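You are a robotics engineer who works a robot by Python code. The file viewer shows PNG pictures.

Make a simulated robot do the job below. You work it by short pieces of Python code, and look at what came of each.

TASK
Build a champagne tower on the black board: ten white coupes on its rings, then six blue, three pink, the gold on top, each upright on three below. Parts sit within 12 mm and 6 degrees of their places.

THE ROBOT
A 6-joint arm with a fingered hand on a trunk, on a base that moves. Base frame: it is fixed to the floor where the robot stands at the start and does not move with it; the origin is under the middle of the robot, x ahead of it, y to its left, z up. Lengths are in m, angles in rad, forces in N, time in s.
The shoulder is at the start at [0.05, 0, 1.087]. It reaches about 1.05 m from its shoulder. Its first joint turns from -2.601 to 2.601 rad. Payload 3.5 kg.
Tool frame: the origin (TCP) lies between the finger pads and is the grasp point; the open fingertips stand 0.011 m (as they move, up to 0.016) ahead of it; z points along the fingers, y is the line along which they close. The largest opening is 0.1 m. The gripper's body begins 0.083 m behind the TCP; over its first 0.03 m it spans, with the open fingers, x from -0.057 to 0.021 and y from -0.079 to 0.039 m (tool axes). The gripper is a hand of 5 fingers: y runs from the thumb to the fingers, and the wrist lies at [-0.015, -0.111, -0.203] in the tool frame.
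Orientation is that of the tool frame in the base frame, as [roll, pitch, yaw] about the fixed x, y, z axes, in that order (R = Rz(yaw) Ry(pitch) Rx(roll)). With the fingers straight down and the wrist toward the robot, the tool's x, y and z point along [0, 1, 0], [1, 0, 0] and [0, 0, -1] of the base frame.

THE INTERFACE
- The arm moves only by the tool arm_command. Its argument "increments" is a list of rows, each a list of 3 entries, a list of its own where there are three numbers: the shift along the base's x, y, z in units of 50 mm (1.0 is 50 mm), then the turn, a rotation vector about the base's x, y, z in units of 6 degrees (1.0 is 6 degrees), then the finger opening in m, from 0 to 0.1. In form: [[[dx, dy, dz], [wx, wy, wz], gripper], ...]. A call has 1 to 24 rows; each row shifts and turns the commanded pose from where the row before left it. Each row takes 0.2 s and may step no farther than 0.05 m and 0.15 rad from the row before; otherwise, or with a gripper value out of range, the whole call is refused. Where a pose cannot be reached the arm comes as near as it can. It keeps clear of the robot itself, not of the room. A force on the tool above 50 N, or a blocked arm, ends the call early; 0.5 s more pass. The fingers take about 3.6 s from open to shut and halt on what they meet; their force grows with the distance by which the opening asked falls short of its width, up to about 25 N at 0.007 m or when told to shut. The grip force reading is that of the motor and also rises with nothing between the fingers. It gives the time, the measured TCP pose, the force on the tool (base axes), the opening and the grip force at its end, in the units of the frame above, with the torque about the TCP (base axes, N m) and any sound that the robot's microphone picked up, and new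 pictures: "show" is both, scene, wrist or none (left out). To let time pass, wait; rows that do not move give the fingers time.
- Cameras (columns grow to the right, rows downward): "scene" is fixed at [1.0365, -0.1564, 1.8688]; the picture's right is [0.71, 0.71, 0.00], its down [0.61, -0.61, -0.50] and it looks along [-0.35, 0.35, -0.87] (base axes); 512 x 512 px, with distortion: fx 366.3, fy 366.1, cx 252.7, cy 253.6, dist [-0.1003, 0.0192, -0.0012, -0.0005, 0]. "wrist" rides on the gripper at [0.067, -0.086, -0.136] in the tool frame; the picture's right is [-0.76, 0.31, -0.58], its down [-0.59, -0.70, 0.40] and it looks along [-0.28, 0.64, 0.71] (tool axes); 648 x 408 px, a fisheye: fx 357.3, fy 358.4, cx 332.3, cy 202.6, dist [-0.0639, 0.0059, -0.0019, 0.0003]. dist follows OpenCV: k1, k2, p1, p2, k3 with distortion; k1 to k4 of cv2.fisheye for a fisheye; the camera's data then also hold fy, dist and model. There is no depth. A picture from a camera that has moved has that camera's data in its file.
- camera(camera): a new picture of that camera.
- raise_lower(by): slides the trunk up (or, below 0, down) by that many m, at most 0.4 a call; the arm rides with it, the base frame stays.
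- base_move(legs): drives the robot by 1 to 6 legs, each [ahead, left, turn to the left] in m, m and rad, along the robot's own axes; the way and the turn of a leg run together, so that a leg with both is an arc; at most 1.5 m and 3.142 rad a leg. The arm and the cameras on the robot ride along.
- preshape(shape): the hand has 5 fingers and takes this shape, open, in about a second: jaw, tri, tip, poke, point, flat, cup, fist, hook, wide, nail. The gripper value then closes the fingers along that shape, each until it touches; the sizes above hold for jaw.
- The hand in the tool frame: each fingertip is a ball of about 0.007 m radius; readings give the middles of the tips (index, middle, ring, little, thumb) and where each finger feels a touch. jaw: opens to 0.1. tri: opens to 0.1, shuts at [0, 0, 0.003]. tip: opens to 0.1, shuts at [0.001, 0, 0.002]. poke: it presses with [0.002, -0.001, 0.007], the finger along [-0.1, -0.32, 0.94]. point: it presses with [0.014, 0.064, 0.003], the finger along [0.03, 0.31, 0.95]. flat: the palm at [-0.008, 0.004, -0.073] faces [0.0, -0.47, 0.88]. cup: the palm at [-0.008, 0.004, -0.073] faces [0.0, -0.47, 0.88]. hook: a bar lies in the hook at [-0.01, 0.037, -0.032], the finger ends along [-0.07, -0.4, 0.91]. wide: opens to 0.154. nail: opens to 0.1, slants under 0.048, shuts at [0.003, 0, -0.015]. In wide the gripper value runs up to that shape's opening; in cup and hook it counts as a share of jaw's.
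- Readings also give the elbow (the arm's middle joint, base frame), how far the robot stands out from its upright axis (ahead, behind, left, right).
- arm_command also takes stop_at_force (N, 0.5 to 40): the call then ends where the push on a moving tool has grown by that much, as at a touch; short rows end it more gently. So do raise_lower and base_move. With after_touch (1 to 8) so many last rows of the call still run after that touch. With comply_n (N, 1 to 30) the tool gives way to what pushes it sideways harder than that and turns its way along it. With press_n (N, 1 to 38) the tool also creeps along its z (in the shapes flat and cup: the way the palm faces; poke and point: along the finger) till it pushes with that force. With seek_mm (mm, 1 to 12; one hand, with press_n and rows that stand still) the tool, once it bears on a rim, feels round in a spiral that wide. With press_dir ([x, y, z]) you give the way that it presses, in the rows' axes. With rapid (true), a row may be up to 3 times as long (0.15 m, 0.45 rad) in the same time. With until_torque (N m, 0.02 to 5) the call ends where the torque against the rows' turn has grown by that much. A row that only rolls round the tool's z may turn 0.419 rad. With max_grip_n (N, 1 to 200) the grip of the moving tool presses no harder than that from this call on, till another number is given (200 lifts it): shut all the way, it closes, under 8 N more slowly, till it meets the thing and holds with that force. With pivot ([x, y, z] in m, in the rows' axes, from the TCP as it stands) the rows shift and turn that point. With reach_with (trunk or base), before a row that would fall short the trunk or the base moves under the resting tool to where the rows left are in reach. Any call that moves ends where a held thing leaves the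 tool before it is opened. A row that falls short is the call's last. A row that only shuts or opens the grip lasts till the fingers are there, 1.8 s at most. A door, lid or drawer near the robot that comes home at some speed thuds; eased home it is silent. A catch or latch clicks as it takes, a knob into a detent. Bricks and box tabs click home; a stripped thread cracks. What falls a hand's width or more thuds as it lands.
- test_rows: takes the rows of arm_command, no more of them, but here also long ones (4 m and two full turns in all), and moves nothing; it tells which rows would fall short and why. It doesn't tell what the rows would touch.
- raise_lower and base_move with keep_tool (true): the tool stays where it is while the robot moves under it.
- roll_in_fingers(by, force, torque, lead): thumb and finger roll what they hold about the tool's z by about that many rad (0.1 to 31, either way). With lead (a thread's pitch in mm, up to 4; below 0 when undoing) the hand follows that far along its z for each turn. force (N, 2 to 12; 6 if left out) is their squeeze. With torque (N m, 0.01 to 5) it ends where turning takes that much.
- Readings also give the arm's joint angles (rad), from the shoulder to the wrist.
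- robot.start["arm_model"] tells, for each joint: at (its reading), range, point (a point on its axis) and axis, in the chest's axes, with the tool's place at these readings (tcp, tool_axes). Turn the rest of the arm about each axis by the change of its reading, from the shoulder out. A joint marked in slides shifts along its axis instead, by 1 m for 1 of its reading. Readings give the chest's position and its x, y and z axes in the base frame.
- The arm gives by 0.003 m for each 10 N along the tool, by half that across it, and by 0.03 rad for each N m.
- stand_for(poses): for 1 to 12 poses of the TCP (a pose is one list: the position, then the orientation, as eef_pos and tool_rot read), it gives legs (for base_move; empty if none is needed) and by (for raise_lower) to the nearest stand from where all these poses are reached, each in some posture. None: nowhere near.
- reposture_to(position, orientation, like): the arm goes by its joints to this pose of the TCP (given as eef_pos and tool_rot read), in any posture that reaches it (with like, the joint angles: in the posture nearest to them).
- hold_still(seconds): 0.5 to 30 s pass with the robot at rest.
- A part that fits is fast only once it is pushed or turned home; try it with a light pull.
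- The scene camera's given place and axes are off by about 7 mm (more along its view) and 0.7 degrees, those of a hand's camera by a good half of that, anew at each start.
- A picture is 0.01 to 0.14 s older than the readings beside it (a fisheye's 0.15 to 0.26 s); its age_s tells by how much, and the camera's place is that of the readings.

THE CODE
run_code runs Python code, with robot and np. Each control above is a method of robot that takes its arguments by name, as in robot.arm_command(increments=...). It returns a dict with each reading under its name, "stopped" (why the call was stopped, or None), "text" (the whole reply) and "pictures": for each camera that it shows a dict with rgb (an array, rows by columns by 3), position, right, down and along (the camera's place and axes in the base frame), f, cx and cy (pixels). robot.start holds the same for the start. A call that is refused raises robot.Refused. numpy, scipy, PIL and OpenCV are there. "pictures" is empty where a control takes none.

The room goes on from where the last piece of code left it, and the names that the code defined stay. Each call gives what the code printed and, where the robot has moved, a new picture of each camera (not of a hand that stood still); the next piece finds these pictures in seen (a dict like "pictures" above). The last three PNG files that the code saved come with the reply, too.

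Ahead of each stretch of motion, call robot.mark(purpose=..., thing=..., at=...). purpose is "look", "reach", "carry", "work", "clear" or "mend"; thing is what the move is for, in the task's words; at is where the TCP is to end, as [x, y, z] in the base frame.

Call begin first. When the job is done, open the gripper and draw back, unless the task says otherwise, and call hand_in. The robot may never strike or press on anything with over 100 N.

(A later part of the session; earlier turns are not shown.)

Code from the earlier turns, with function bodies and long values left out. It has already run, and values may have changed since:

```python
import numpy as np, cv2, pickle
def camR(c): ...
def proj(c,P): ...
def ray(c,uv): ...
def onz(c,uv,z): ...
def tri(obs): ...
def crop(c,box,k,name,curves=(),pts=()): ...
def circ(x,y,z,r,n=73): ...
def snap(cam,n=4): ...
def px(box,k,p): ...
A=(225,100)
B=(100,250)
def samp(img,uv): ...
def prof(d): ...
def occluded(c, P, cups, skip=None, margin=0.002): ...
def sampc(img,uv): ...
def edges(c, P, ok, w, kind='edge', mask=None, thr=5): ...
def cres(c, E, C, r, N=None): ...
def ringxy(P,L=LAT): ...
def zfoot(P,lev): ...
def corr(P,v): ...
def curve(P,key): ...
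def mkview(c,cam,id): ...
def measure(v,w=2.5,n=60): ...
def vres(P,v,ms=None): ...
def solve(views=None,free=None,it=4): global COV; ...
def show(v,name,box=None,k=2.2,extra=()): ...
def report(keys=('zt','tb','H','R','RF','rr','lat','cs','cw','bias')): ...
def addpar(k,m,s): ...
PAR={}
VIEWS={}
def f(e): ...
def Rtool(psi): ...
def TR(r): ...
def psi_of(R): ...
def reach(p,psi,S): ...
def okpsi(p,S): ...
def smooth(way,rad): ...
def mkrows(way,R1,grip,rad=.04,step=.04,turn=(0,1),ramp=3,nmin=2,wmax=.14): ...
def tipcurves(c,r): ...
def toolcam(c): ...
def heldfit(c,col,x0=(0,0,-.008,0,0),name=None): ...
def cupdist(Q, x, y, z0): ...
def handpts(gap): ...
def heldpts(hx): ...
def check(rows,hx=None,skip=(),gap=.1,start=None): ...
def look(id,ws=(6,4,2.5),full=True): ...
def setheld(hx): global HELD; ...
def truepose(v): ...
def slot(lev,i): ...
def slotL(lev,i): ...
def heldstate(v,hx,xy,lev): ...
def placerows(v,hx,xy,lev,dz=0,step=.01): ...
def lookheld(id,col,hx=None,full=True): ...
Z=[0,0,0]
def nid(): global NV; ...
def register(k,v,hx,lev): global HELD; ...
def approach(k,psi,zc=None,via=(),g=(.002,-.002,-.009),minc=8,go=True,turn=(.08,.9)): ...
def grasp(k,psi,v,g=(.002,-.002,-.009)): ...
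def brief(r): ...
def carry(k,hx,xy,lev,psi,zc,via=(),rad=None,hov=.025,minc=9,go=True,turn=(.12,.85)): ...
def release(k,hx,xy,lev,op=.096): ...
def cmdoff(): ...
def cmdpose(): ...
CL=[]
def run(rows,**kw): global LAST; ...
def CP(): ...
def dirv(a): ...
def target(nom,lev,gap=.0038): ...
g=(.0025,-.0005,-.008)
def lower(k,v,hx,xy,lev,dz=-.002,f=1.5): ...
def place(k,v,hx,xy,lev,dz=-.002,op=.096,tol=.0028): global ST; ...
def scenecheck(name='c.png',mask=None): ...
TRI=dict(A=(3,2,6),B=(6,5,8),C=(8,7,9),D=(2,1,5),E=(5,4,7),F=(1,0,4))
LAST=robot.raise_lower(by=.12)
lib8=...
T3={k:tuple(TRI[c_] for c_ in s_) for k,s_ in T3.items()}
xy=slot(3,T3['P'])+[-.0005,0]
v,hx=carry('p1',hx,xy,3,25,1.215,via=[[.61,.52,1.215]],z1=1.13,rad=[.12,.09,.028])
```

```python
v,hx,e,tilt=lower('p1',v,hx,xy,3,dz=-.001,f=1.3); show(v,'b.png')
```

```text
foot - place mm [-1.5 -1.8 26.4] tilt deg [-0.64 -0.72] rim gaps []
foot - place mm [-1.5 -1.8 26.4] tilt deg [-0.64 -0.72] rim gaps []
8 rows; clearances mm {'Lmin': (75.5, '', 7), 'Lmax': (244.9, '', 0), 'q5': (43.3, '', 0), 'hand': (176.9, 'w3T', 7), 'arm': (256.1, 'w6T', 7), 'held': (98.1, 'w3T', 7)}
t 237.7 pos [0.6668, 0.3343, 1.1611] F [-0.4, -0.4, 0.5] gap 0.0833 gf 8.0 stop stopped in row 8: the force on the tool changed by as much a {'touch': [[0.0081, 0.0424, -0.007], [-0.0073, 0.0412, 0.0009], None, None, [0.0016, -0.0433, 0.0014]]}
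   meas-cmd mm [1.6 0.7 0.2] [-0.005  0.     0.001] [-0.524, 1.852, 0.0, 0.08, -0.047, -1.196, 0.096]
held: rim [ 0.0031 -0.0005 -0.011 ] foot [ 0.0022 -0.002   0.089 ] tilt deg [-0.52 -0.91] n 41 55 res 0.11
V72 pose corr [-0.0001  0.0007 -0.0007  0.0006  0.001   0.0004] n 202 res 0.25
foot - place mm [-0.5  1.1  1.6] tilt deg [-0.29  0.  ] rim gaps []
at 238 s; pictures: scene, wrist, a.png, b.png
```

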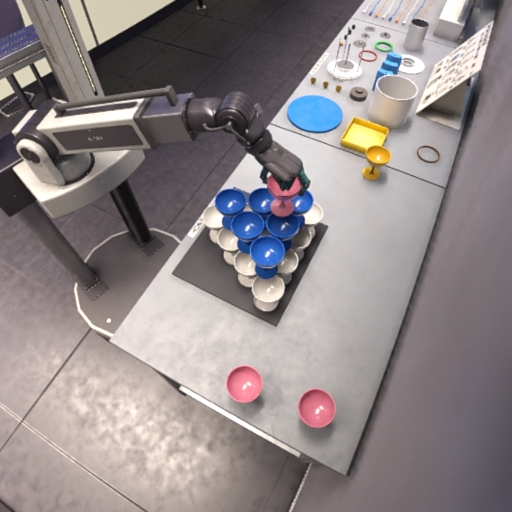

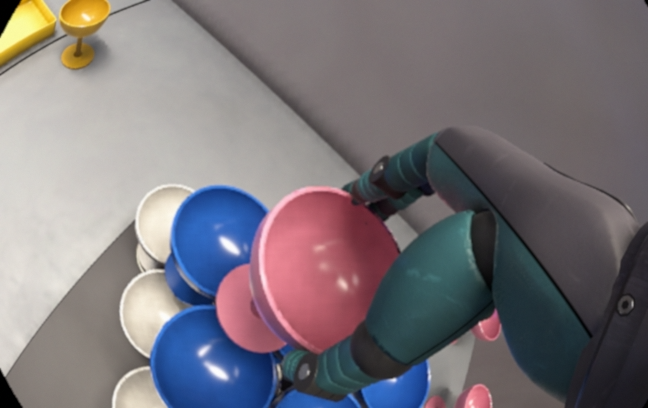

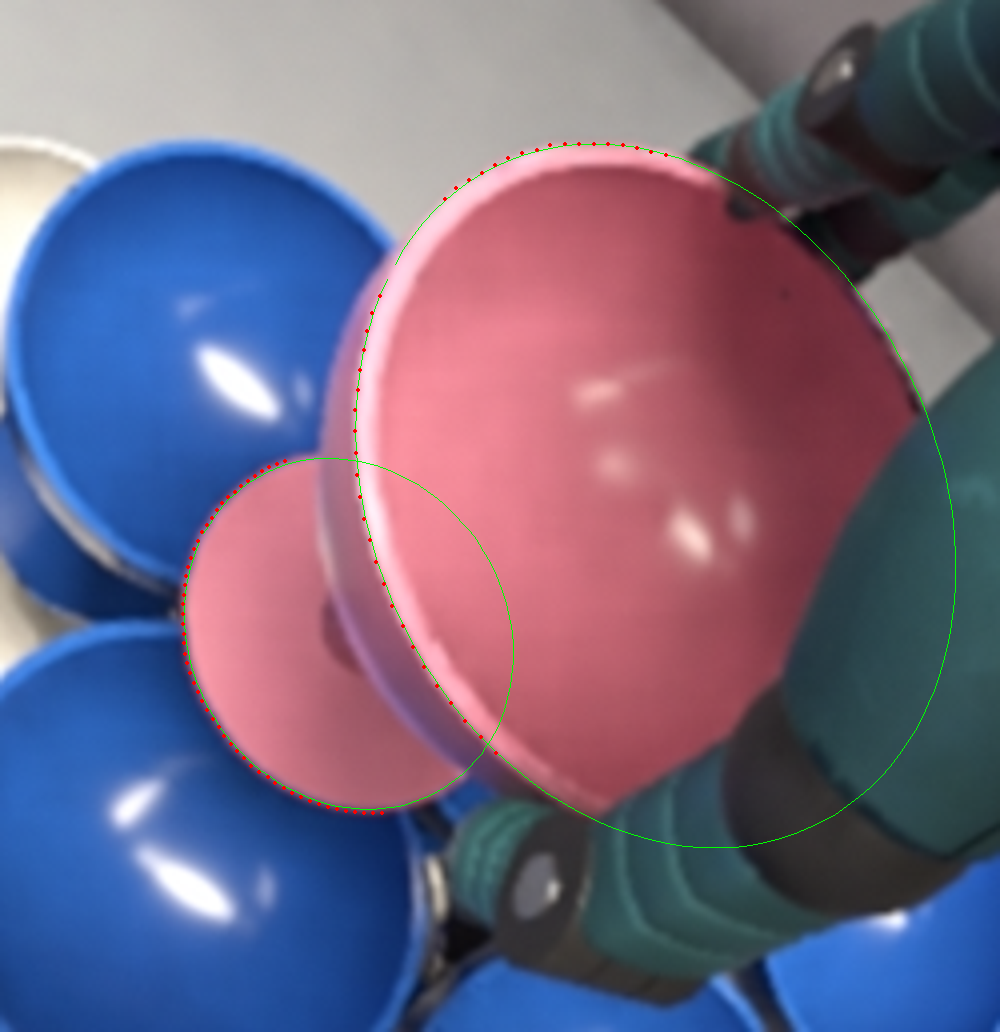

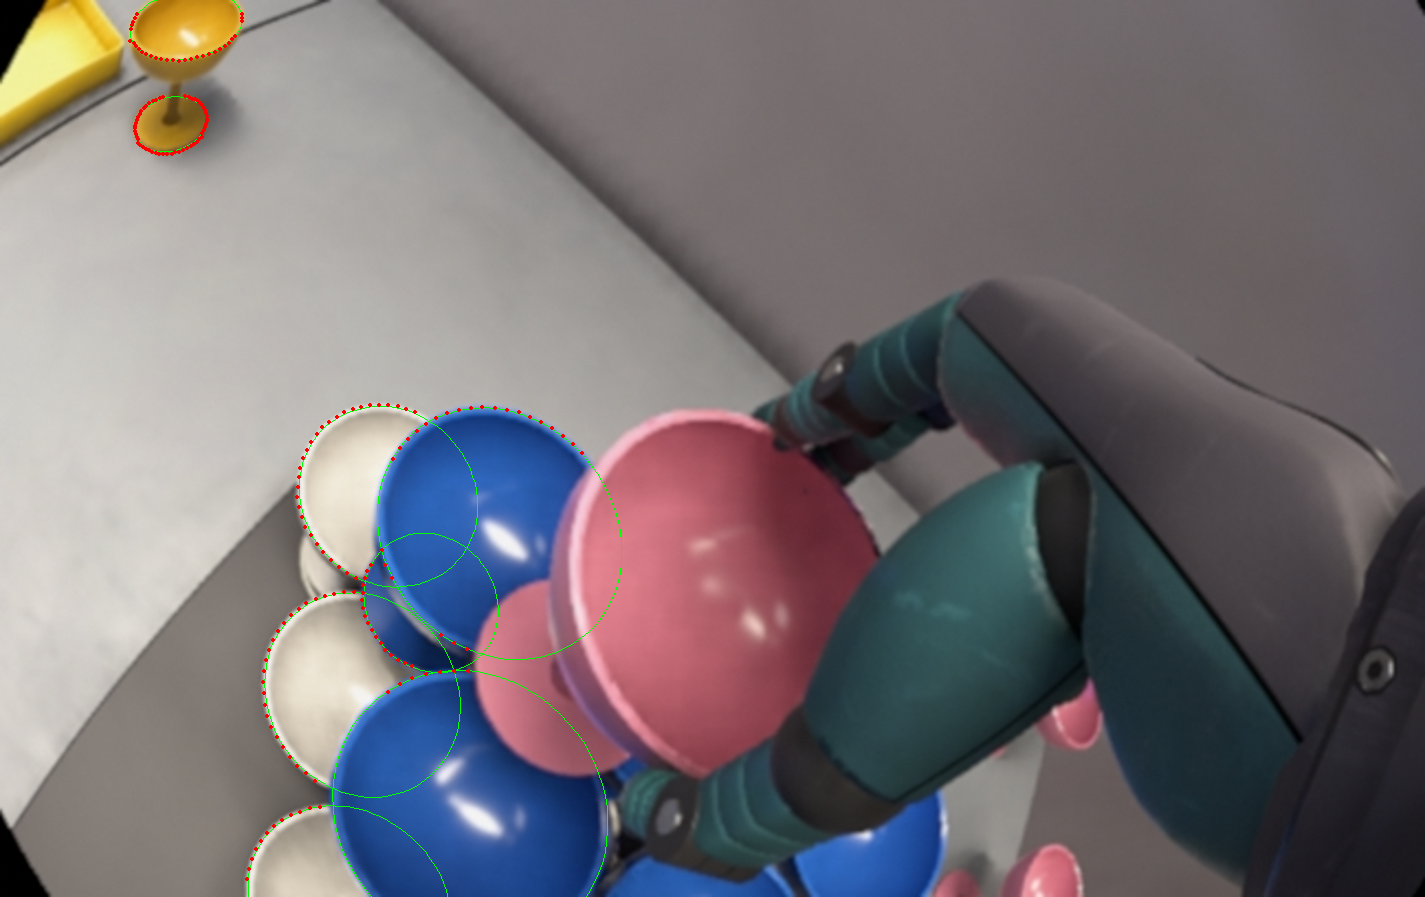

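```python
release('p1',hx,xy,3)
v=approach('p2',-10,via=[[.78,.16,1.22]]); s=scenecheck(); hx=grasp('p2',-10,v); ZP=LAST['eef_pos'][2]
xy=target(slot(3,T3['R'])+[-.001,0],3)
v,hx=carry('p2',hx,xy,3,-22,1.215,via=[[.76,.085,1.215]],z1=1.15,rad=[.12,.09,.028]); show(v,'b.png')
```

```text
t 239.2 pos [0.667, 0.3343, 1.161] F [1.0, 0.1, 0.0] gap 0.0976 gf 0.0 stop  {'mean force': [0.03, -0.26, -0.01]}
   meas-cmd mm [1.9 0.7 0.1] [-0.008  0.     0.006] [-0.524, 1.852, 0.0, 0.079, -0.047, -1.196, 0.096]
held: rim [ 0.0034 -0.0005 -0.0109] foot [ 0.0028 -0.002   0.089 ] tilt deg [-0.35 -0.83] n 41 55 res 0.12
V73 pose corr [-0.      0.0002 -0.0006  0.      0.0009  0.0003] n 201 res 0.22
foot - place mm [-0.4  1.   1.5] tilt deg [-0.27  0.16] rim gaps []
placed p1 [0.6 0.9]
18 rows; clearances mm {'Lmin': (78.6, '', 0), 'Lmax': (123.8, '', 17), 'q5': (40.2, '', 3), 'hand': (16.5, 'p2', 17), 'arm': (159.9, 'b4T', 17)}
every row is in reach
t 243.9 pos [0.9033, -0.052, 0.9859] F [0.0, 0.8, 0.2] gap 0.0996 gf 0.1 stop  {}
   meas-cmd mm [-0.7 -1.7  0.2] [ 0.001 -0.002 -0.003] [0.07, 1.543, 0.0, 0.208, -0.079, -0.895, 0.134]
V74 pose corr [-0.0004 -0.0007  0.0011 -0.0005  0.0007 -0.0015] n 170 res 0.22
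rim in tool [ 0.0046 -0.0002  0.0233]
scene - model mm {'g': [-0.0, -1.0], 'p3': [-0.2, -0.1], 'w2T': [-0.5, 1.2], 'w9T': [0.6, 0.2], 'w8T': [-0.3, -0.5], 'w7T': [-0.4, 0.2], 'w10T': [0.3, -0.1], 'b2T': [0.1, -0.1], 'b6T': [0.2, -0.4], 'b5T': [0.3, -0.1], 'b4T': [-0.0, 0.5], 'b1T': [0.5, 0.3], 'p1T': [1.0, -1.2]}
4 rows; clearances mm {'Lmin': (206.5, '', 0), 'Lmax': (122.1, '', 3), 'q5': (63.6, '', 0), 'hand': (79.9, 'p3', 3), 'arm': (147.7, 'b4T', 3)}
t 246.5 pos [0.9047, -0.0498, 0.9539] F [-0.1, -0.2, 0.0] gap 0.0825 gf 8.2 stop  {'mean force': [0.07, 0.11, -0.04], 'touch': [[0.008, 0.0423, -0.0057], [-0.0067, 0.0431, 0.0028], None, None, [-0.0009, -0.0439, 0.0025]]}
   meas-cmd mm [ 0.4 -0.6 -0.2] [-0.006 -0.004  0.007] [0.066, 1.496, 0.0, 0.209, -0.084, -0.848, 0.143]
held: rim [ 0.0012  0.0002 -0.0097] foot [ 0.0011 -0.0011  0.0903] tilt deg [-0.06 -0.78] n 40 56 res 0.1
target shift [0. 0.]
22 rows; clearances mm {'Lmin': (34.5, '', 21), 'Lmax': (123.5, '', 0), 'q5': (23.7, '', 19), 'hand': (35.4, 'p1T', 21), 'arm': (148.5, 'b4T', 0), 'held': (13.6, 'p1T', 21)}
every row is in reach
t 252.1 pos [0.5968, 0.2632, 1.1848] F [0.0, -0.1, -0.7] gap 0.0773 gf 7.8 stop  {'touch': [[0.0083, 0.0427, -0.0061], [-0.0083, 0.0416, 0.0029], None, None, [-0.0011, -0.0435, 0.0019]]}
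   meas-cmd mm [-1.1 -0.9 -0.3] [-0.01   0.003  0.013] [-0.642, 1.93, 0.0, 0.035, -0.532, -1.564, 0.929]
held: rim [ 0.0015  0.0001 -0.0106] foot [ 0.0023 -0.001   0.0893] tilt deg [ 0.46 -0.63] n 40 56 res 0.15
V76 pose corr [-0.0006 -0.0001 -0.0001 -0.0003 -0.0002 -0.0007] n 262 res 0.2
foot - place mm [-4.3 -1.9 25.2] tilt deg [-0.9   0.74] rim gaps [('p1T', 9.9)]
at 252 s; pictures: scene, wrist, c.png, a.png, b.png
```

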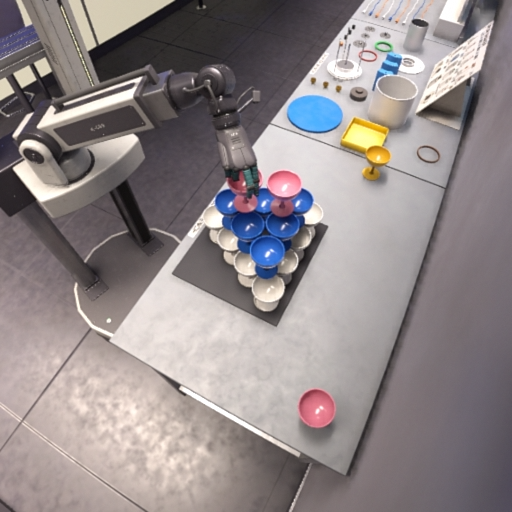

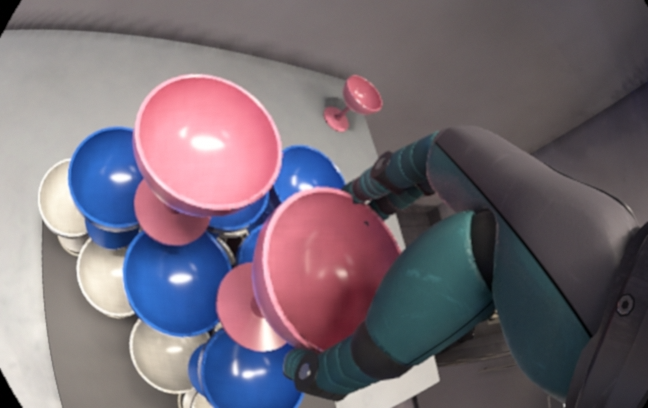

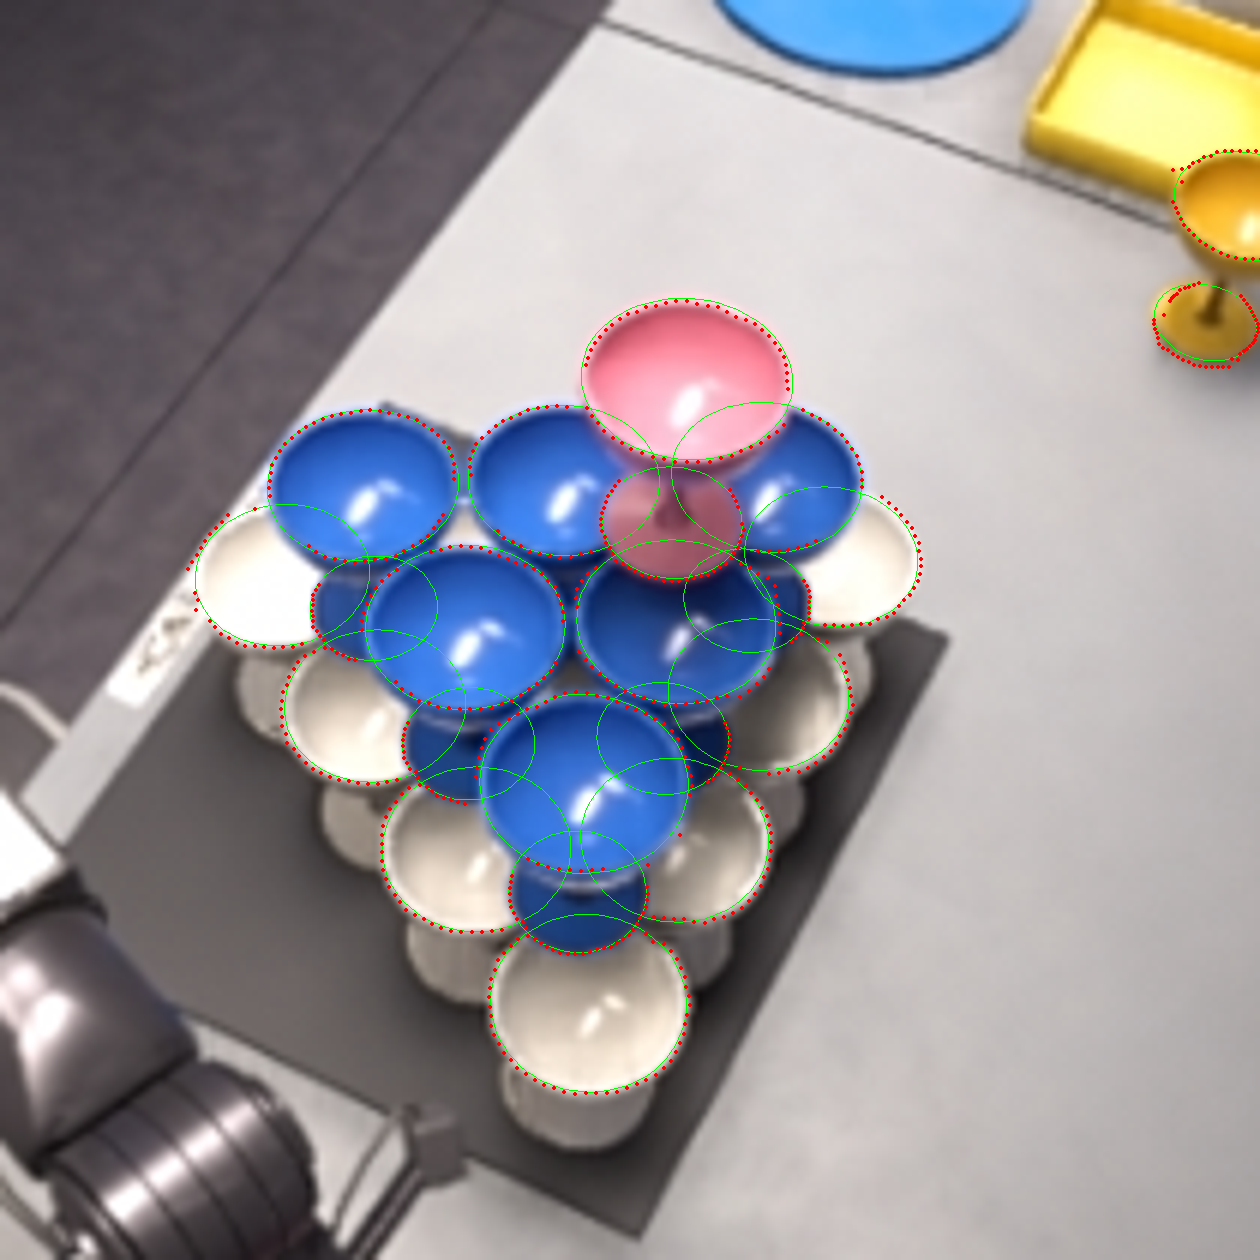

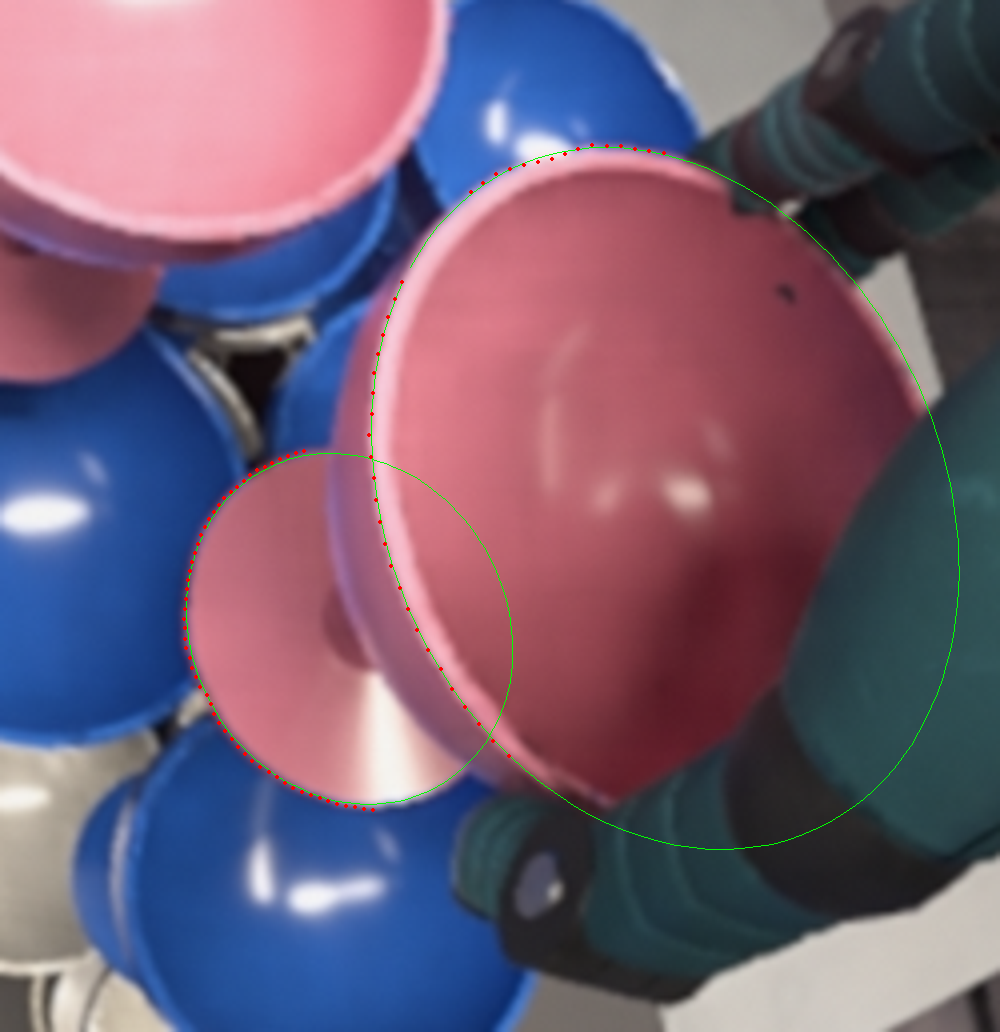

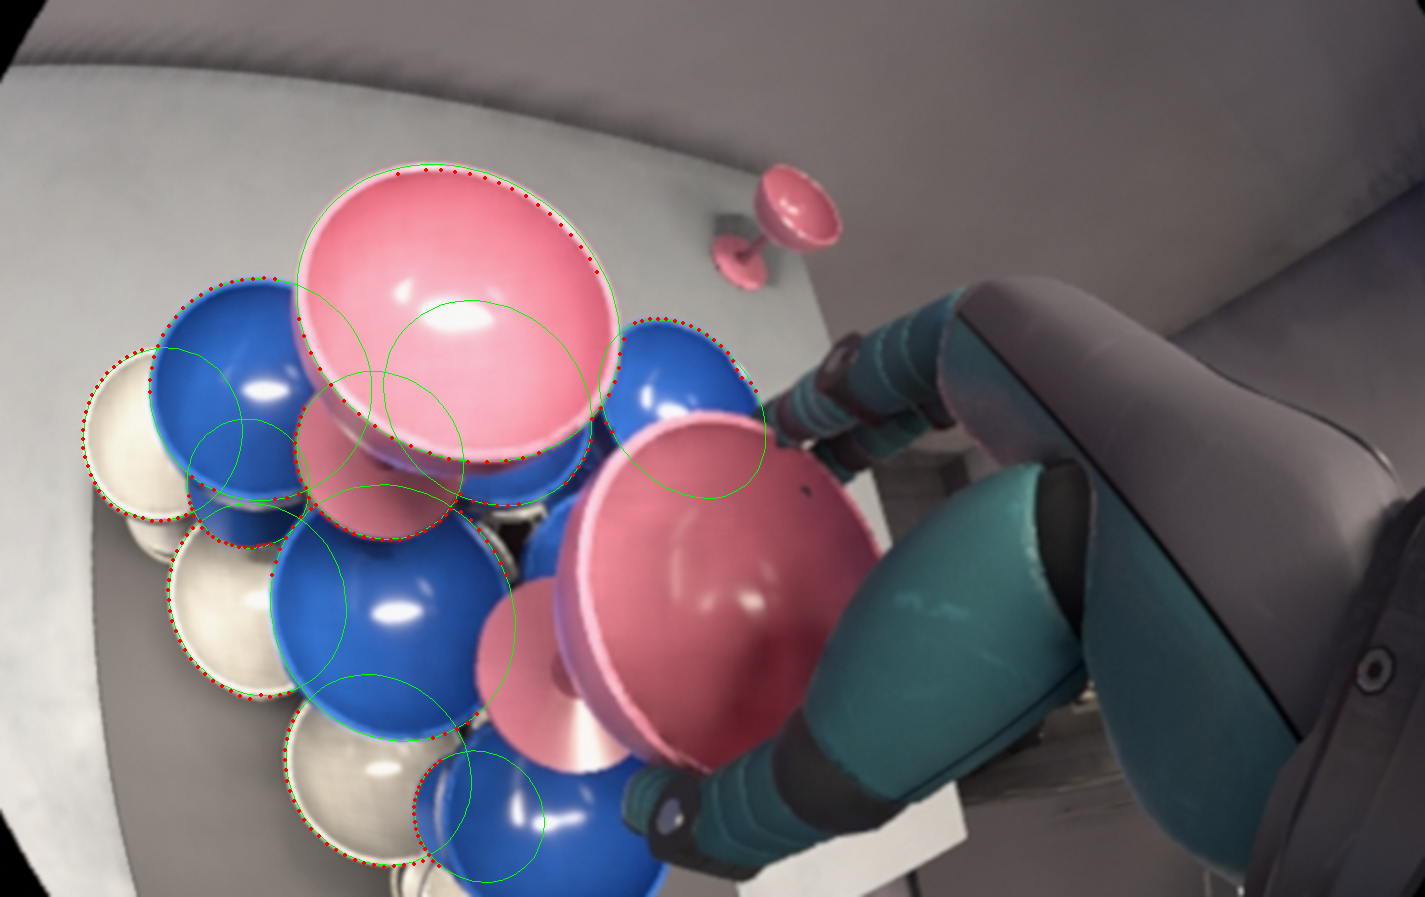

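```python
xy=target(slot(3,T3['R'])+[-.001,0],3,gap=.0045)
v,hx,e,tilt=lower('p2',v,hx,xy,3,dz=-.001,f=1.3); print(LAST['eef_pos'][2]-ZP)
assert np.linalg.norm(e[:2])<.003 and tilt<1.5 and (e[2]<.001 or (LAST['stopped'] and e[2]<.002))
release('p2',hx,xy,3)
cs=corr(PAR,VIEWS['S0']); E=onz(cs,[px(B,6,(58,543)),px(A,8,(330,232))],PAR['zt'][0]); print(E)
n=np.array([(E[1]-E[0])[1],-(E[1]-E[0])[0]]); n/=np.linalg.norm(n)
for b in ([.055,.001],[.11,.072],[.105,.072]):
    S=np.array([b[0]+.0505,b[1],1.207]); print(b,(E[0,:2]-b)@n,reach([*PAR['c_p3'],.954],0,S),reach([*PAR['c_g'],.954],48,S),reach([*slot(3,T3['Q']),1.161],47,S),reach([*PAR['lat'][:2],1.261],30,S))
for k,nm in (('W1','b.png'),('V36','c.png')): crop(255*(VIEWS[k]['c']['rgb']/255)**.5,(0,0,648,408),2,nm)
```

```text
target shift [0. 0.]
foot - place mm [-4.3 -1.9 25.2] tilt deg [-0.9   0.74] rim gaps [('p1T', 9.9)]
foot - place mm [-4.3 -1.9 25.2] tilt deg [-0.9   0.74] rim gaps [('p1T', 9.9)]
8 rows; clearances mm {'Lmin': (27.4, '', 7), 'Lmax': (296.9, '', 0), 'q5': (25.3, '', 0), 'hand': (29.1, 'p1T', 7), 'arm': (200.4, 'p1T', 7), 'held': (5.2, 'p1T', 7)}
t 254.5 pos [0.6002, 0.2673, 1.1609] F [-0.6, -0.9, 0.9] gap 0.0772 gf 7.8 stop stopped in row 8: the force on the tool changed by as much a {'touch': [[0.0075, 0.0431, -0.0064], [-0.008, 0.0417, 0.0036], None, None, [-0.001, -0.0425, 0.0005]]}
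   meas-cmd mm [0.  0.2 0.2] [-0.012  0.003  0.01 ] [-0.653, 1.881, 0.0, 0.03, -0.557, -1.522, 0.958]
held: rim [ 0.0014  0.0004 -0.0106] foot [ 0.0024 -0.0013  0.0893] tilt deg [ 0.57 -0.95] n 40 57 res 0.11
V77 pose corr [-0.0007  0.0003 -0.001  -0.0007  0.0002  0.0023] n 260 res 0.2
foot - place mm [-0.2  0.3  1.1] tilt deg [-0.3   0.18] rim gaps [('p1T', 5.5)]
0.20700000000000007
t 256.0 pos [0.5998, 0.2678, 1.1609] F [-0.4, 0.3, 0.4] gap 0.0968 gf 0.0 stop  {'mean force': [-0.03, -0.34, -0.05]}
   meas-cmd mm [-0.3  0.7  0.2] [-0.011 -0.003  0.001] [-0.654, 1.881, 0.0, 0.03, -0.557, -1.522, 0.958]
held: rim [ 0.0011  0.0004 -0.0106] foot [ 0.0023 -0.0008  0.0893] tilt deg [ 0.67 -0.72] n 39 58 res 0.18
V78 pose corr [-0.0007  0.0002 -0.0009 -0.0008  0.0003  0.0023] n 265 res 0.21
foot - place mm [-0.3  0.5  1.1] tilt deg [-0.07  0.19] rim gaps [('p1T', 5.7)]
placed p2 [ 0.3 -0.3]
[[ 0.5363 -0.2254  0.8619]
 [ 0.2562  0.7106  0.8619]]
[0.055, 0.001] 0.39619758070739736 (np.float64(0.8496120055756159), np.float64(49.763704154093105)) (np.float64(0.8893816165981284), np.float64(50.124794691108775)) (np.float64(0.5651854108550081), np.float64(74.06258651797633)) (np.float64(0.5669516629606951), np.float64(80.20297373351816))
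[0.11, 0.072] 0.3231478273847965 (np.float64(0.7965155882702751), np.float64(49.6413623495732)) (np.float64(0.799758936453538), np.float64(49.77670094088467)) (np.float64(0.49830072803426473), np.float64(78.24339797210997)) (np.float64(0.49877230094391795), np.float64(84.63991014894879))
[0.105, 0.072] 0.32793784903229933 (np.float64(0.8014936526846985), np.float64(49.66233995222256)) (np.float64(0.8027158495894159), np.float64(49.7675472826631)) (np.float64(0.5029746257609422), np.float64(78.11611508576581)) (np.float64(0.5028200100755946), np.float64(84.38578345833585))
at 256 s; pictures: scene, wrist, a.png, b.png, c.png
```

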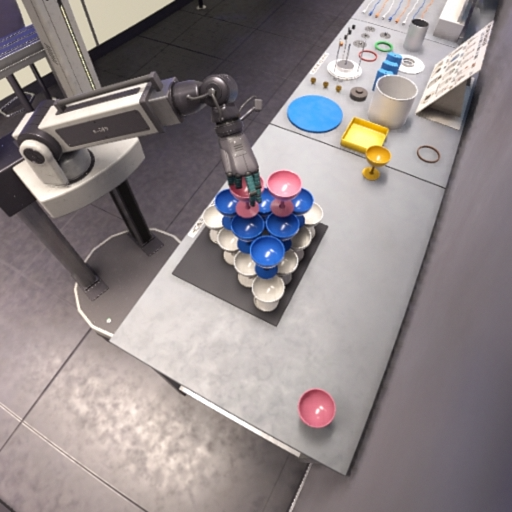

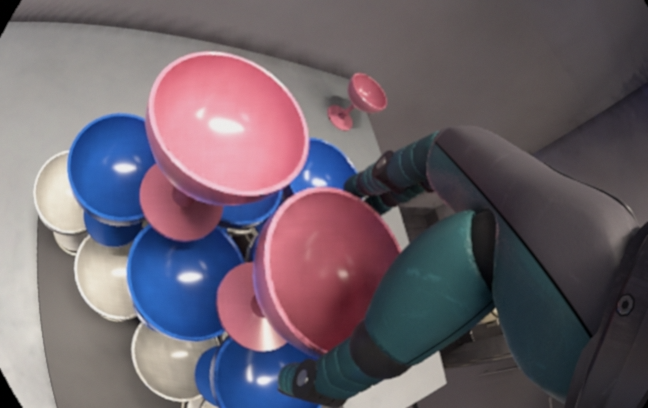

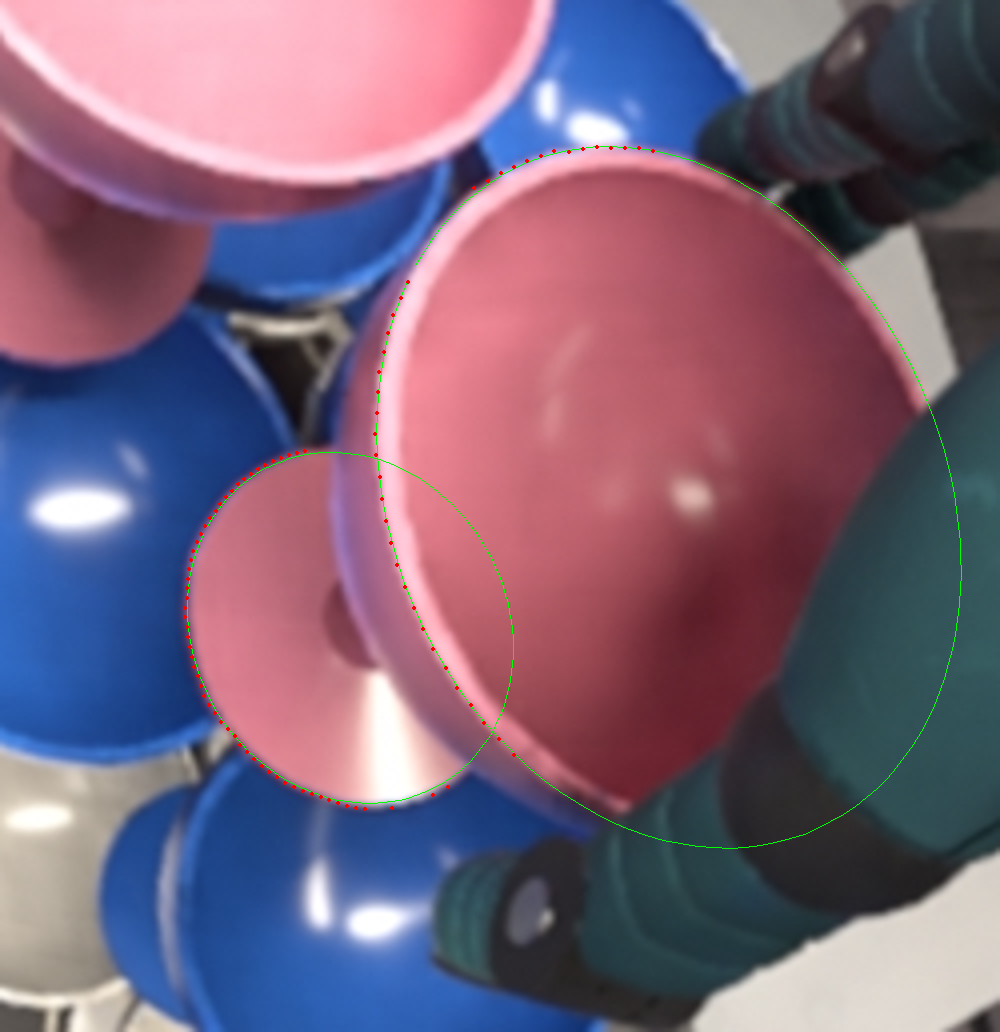

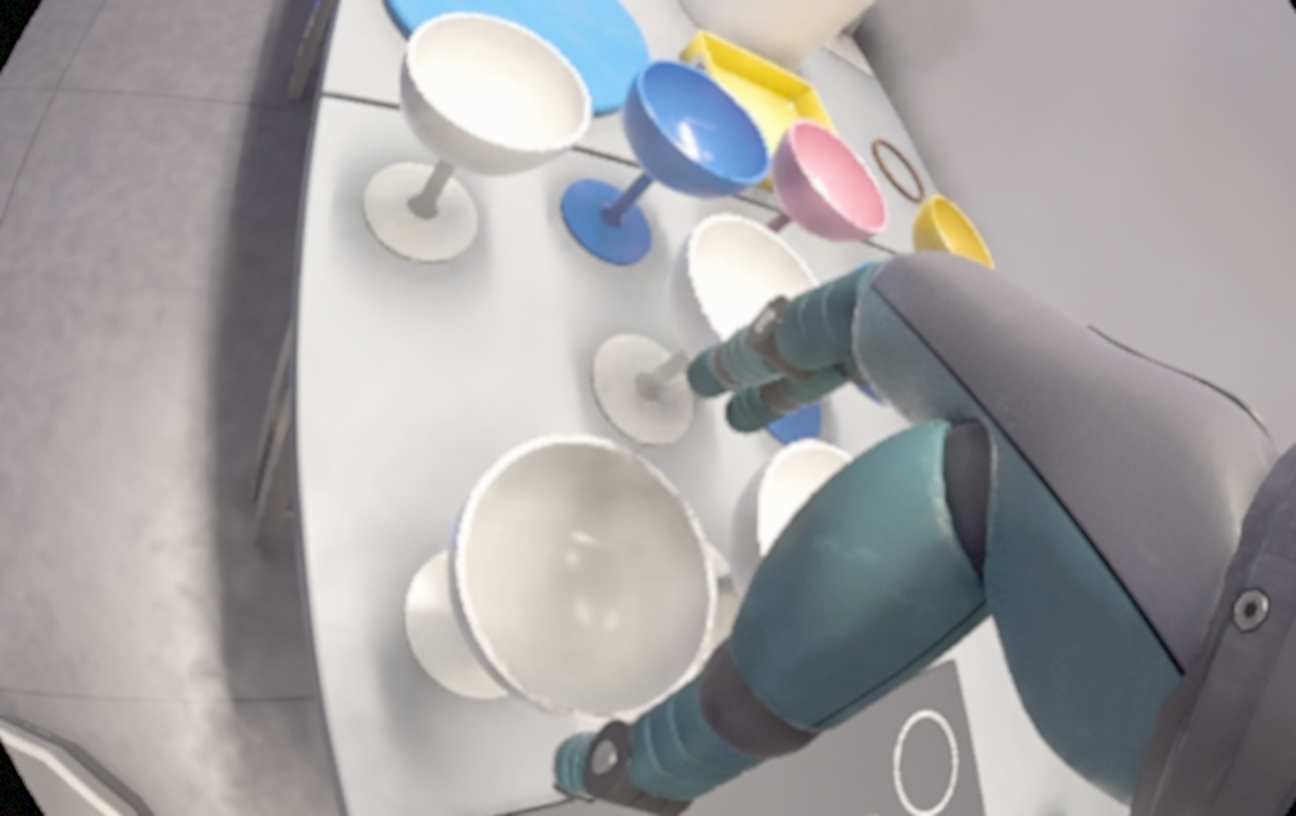

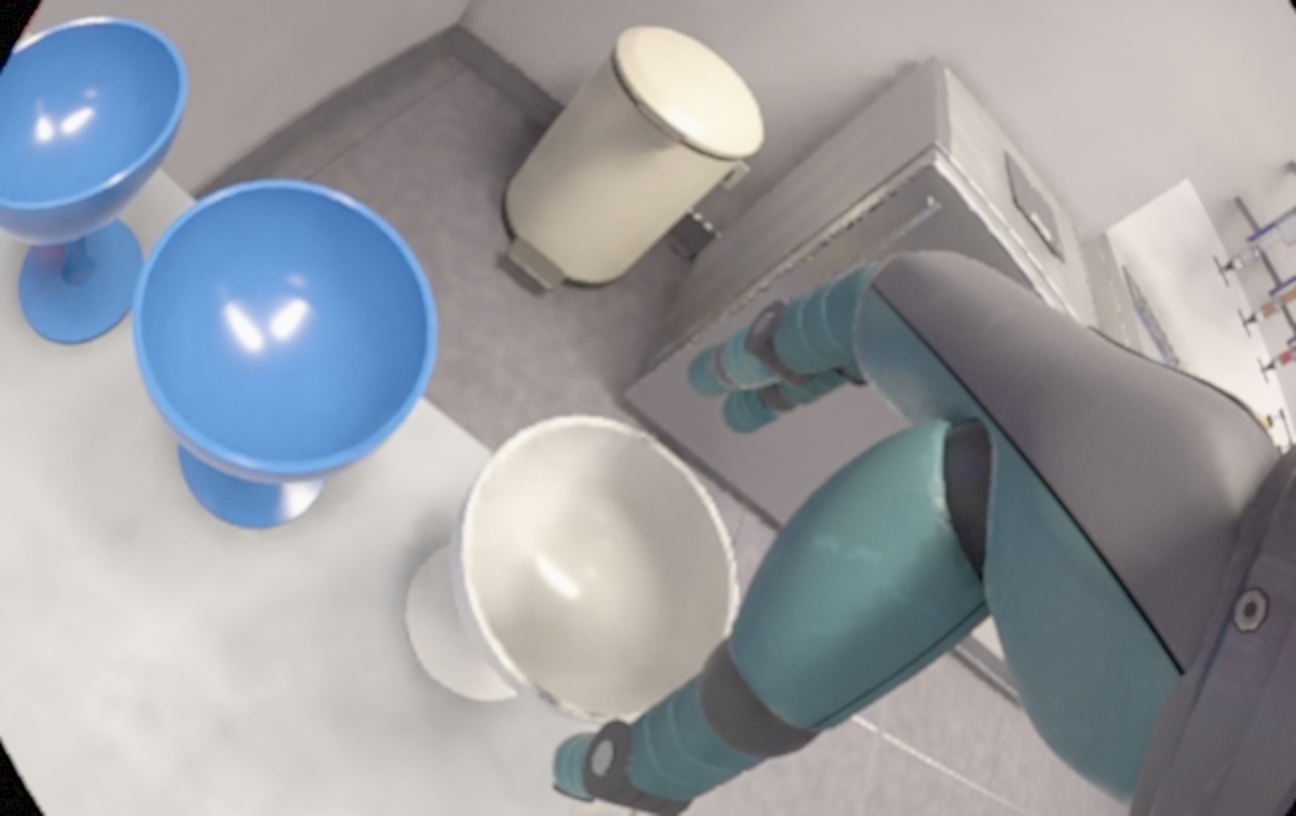

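```python
db=np.array([.054,.071,0])
C=np.array([*PAR['c_p3'],zfoot(PAR,0)+PAR['H'][0]]); R1=Rtool(-3); t=C-R1@g; p0,R0=CP()
rows,P=mkrows([[p0[0],p0[1],1.225],[.76,.145,1.21],[t[0]-db[0],t[1]-db[1],1.005]],R1,.1,rad=[.035,.08],turn=(.1,.9))
for i in range(2): rows[i][2]=.096
res=check(rows,skip=['p2T'],gap=.095); assert res['hand'][0]>10 and robot.test_rows(increments=rows)['text'].startswith('every')
robot.mark(purpose='reach',thing='pink coupe',at=t.tolist())
r=run(rows); assert not r['stopped']
LAST=robot.base_move(legs=[[db[0],db[1],0]]); brief(LAST); print(LAST['chest position'],LAST['robot x, y, heading'])
pc,Rc=cmdpose(); CL.append(([[Z,Z,.1]],pc,Rc,LAST)); print(pc,t)
STAND=2; addpar('s_2',PAR['s_1'],np.array([.003,.003,.003,.001]))
v=mkview(snap('wrist',2),'wrist',nid())
for w in (7,4,2.5): measure(v,w); solve([v],['s_2','v_'+v['id']])
print(PAR['s_2'],PAR['v_'+v['id']]); show(v,'b.png'); p,R=truepose(v); print((C-p)@R)
```

```text
19 rows; clearances mm {'Lmin': (29.3, '', 0), 'Lmax': (16.7, '', 18), 'q5': (23.5, '', 2), 'hand': (30.1, 'p1T', 0), 'arm': (161.3, 'b4T', 16)}
t 260.9 pos [1.0121, -0.0437, 1.0043] F [0.2, -1.2, 0.2] gap 0.0999 gf 0.1 stop  {}
   meas-cmd mm [ 1.2 -2.2 -0.4] [-0.005 -0.001 -0.002] [0.068, 1.569, 0.0, 0.316, 0.01, -0.922, -0.017]
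t 262.0 pos [1.0639, 0.0259, 1.0057] F [0.5, -1.0, 0.0] gap 0.0999 gf 0.1 stop  {}
[0.1078, 0.0679, 1.2072] [0.1081, 0.0709, 0.0]
[1.0648 0.0264 1.0044] [1.0649 0.0294 0.9538]
[ 0.0029  0.0015  0.0022 -0.0018] [ 0.0001  0.0001 -0.0007  0.0005  0.0008  0.0001]
[ 0.002  -0.0015  0.0409]
at 262 s; pictures: scene, wrist, b.png
```

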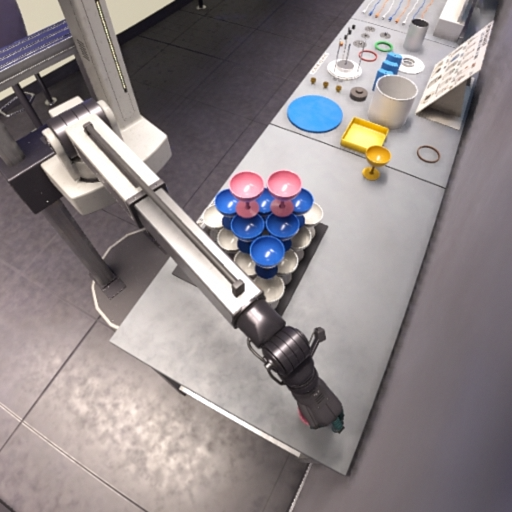

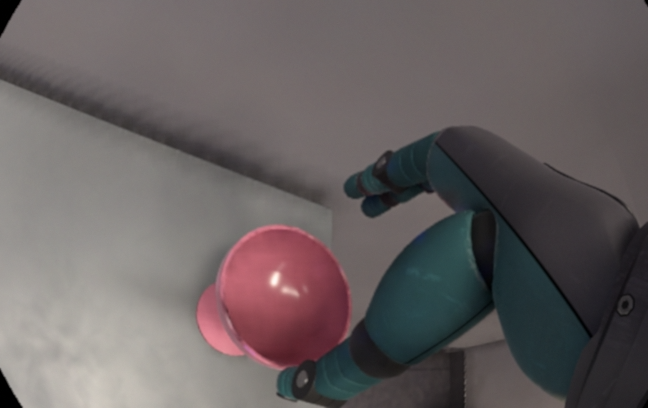

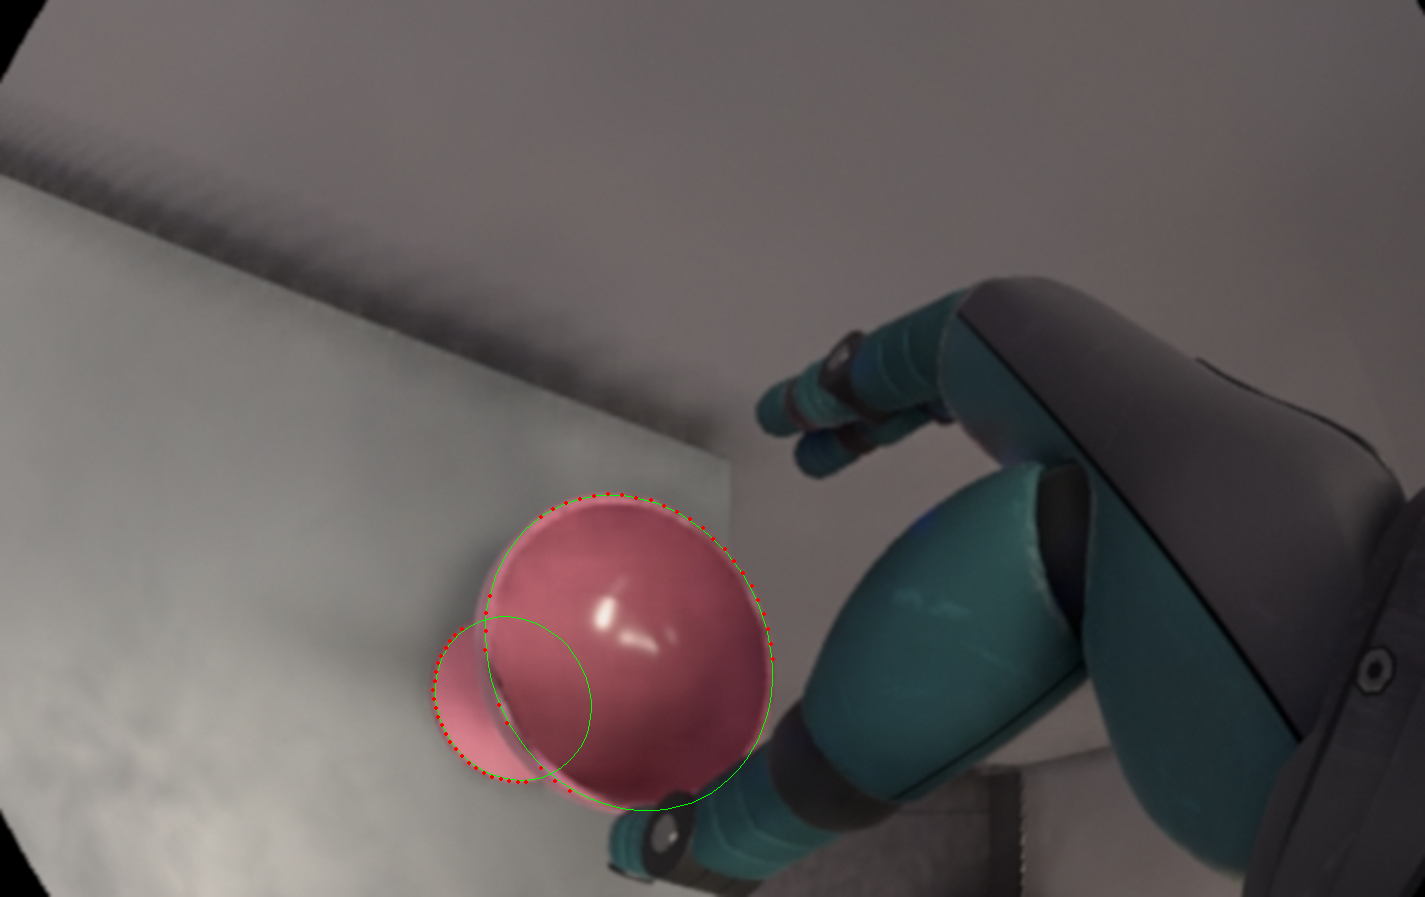

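```python
lib8=lib8.replace("t=C-R1@g+.5*(p0-p)","t=C-R1@g+REL*(p0-p)"); exec(lib8); REL=1.0
hx=grasp('p3',-3,v); ZP=LAST['eef_pos'][2]
PAR['s_2']=PAR['s_1'].copy()
xy=target(slot(3,T3['Q']),3,gap=.0045)
v,hx=carry('p3',hx,xy+.002*dirv(-43),3,47,1.215,via=[[.84,.15,1.215]],z1=1.14,rad=[.12,.09,.028]); show(v,'b.png'); print(PAR['s_1'],PAR['s_2']); print(truepose(v)[0]-CP()[0])
```

```text
5 rows; clearances mm {'Lmin': (314.5, '', 1), 'Lmax': (15.3, '', 4), 'q5': (62.3, '', 0), 'hand': (194.2, 'w10T', 4), 'arm': (84.1, 'b4T', 4)}
t 264.9 pos [1.0642, 0.0261, 0.9551] F [0.9, 0.3, -0.3] gap 0.0829 gf 8.1 stop  {'mean force': [-0.04, -0.1, 0.23], 'touch': [[0.0084, 0.042, -0.0045], [-0.0075, 0.0409, 0.0038], None, None, [-0.0003, -0.0429, 0.0027]]}
   meas-cmd mm [ 0.4  0.1 -0.4] [ 0.001 -0.012  0.004] [0.068, 1.508, 0.0, 0.316, 0.012, -0.859, -0.019]
held: rim [ 0.0052  0.0001 -0.0082] foot [ 0.0053 -0.0005  0.0917] tilt deg [ 0.07 -0.32] n 39 60 res 0.09
target shift [0. 0.]
21 rows; clearances mm {'Lmin': (34.1, '', 20), 'Lmax': (16.8, '', 0), 'q5': (31.6, '', 17), 'hand': (34.3, 'p1T', 20), 'arm': (84.6, 'b4T', 0), 'held': (14.6, 'p1T', 20)}
every row is in reach
t 270.0 pos [0.6987, 0.2403, 1.1886] F [0.4, -0.4, -0.2] gap 0.0808 gf 8.0 stop  {'touch': [[0.0091, 0.0424, -0.0035], [-0.0068, 0.0408, 0.0038], None, None, [0.001, -0.0433, 0.0024]]}
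   meas-cmd mm [-0.3  0.8  2.1] [ 0.005  0.001 -0.   ] [-0.162, 1.934, 0.0, 0.037, 0.382, -1.41, -0.613]
held: rim [ 0.0059 -0.0006 -0.0087] foot [ 0.0025 -0.0019  0.0912] tilt deg [-1.96 -0.77] n 44 53 res 0.18
V80 pose corr [-0.0002 -0.0004  0.0004 -0.0019 -0.0007 -0.0006] n 170 res 0.3
foot - place mm [ 3.  -3.2 26. ] tilt deg [ 0.78 -2.03] rim gaps [('p1T', 6.9), ('p2T', 8.1)]
[ 0.0004 -0.0001  0.0005  0.0001] [ 0.0017 -0.001   0.0041 -0.0006]
[-0.0008  0.0031  0.0005]
at 270 s; pictures: scene, wrist, a.png, b.png
```

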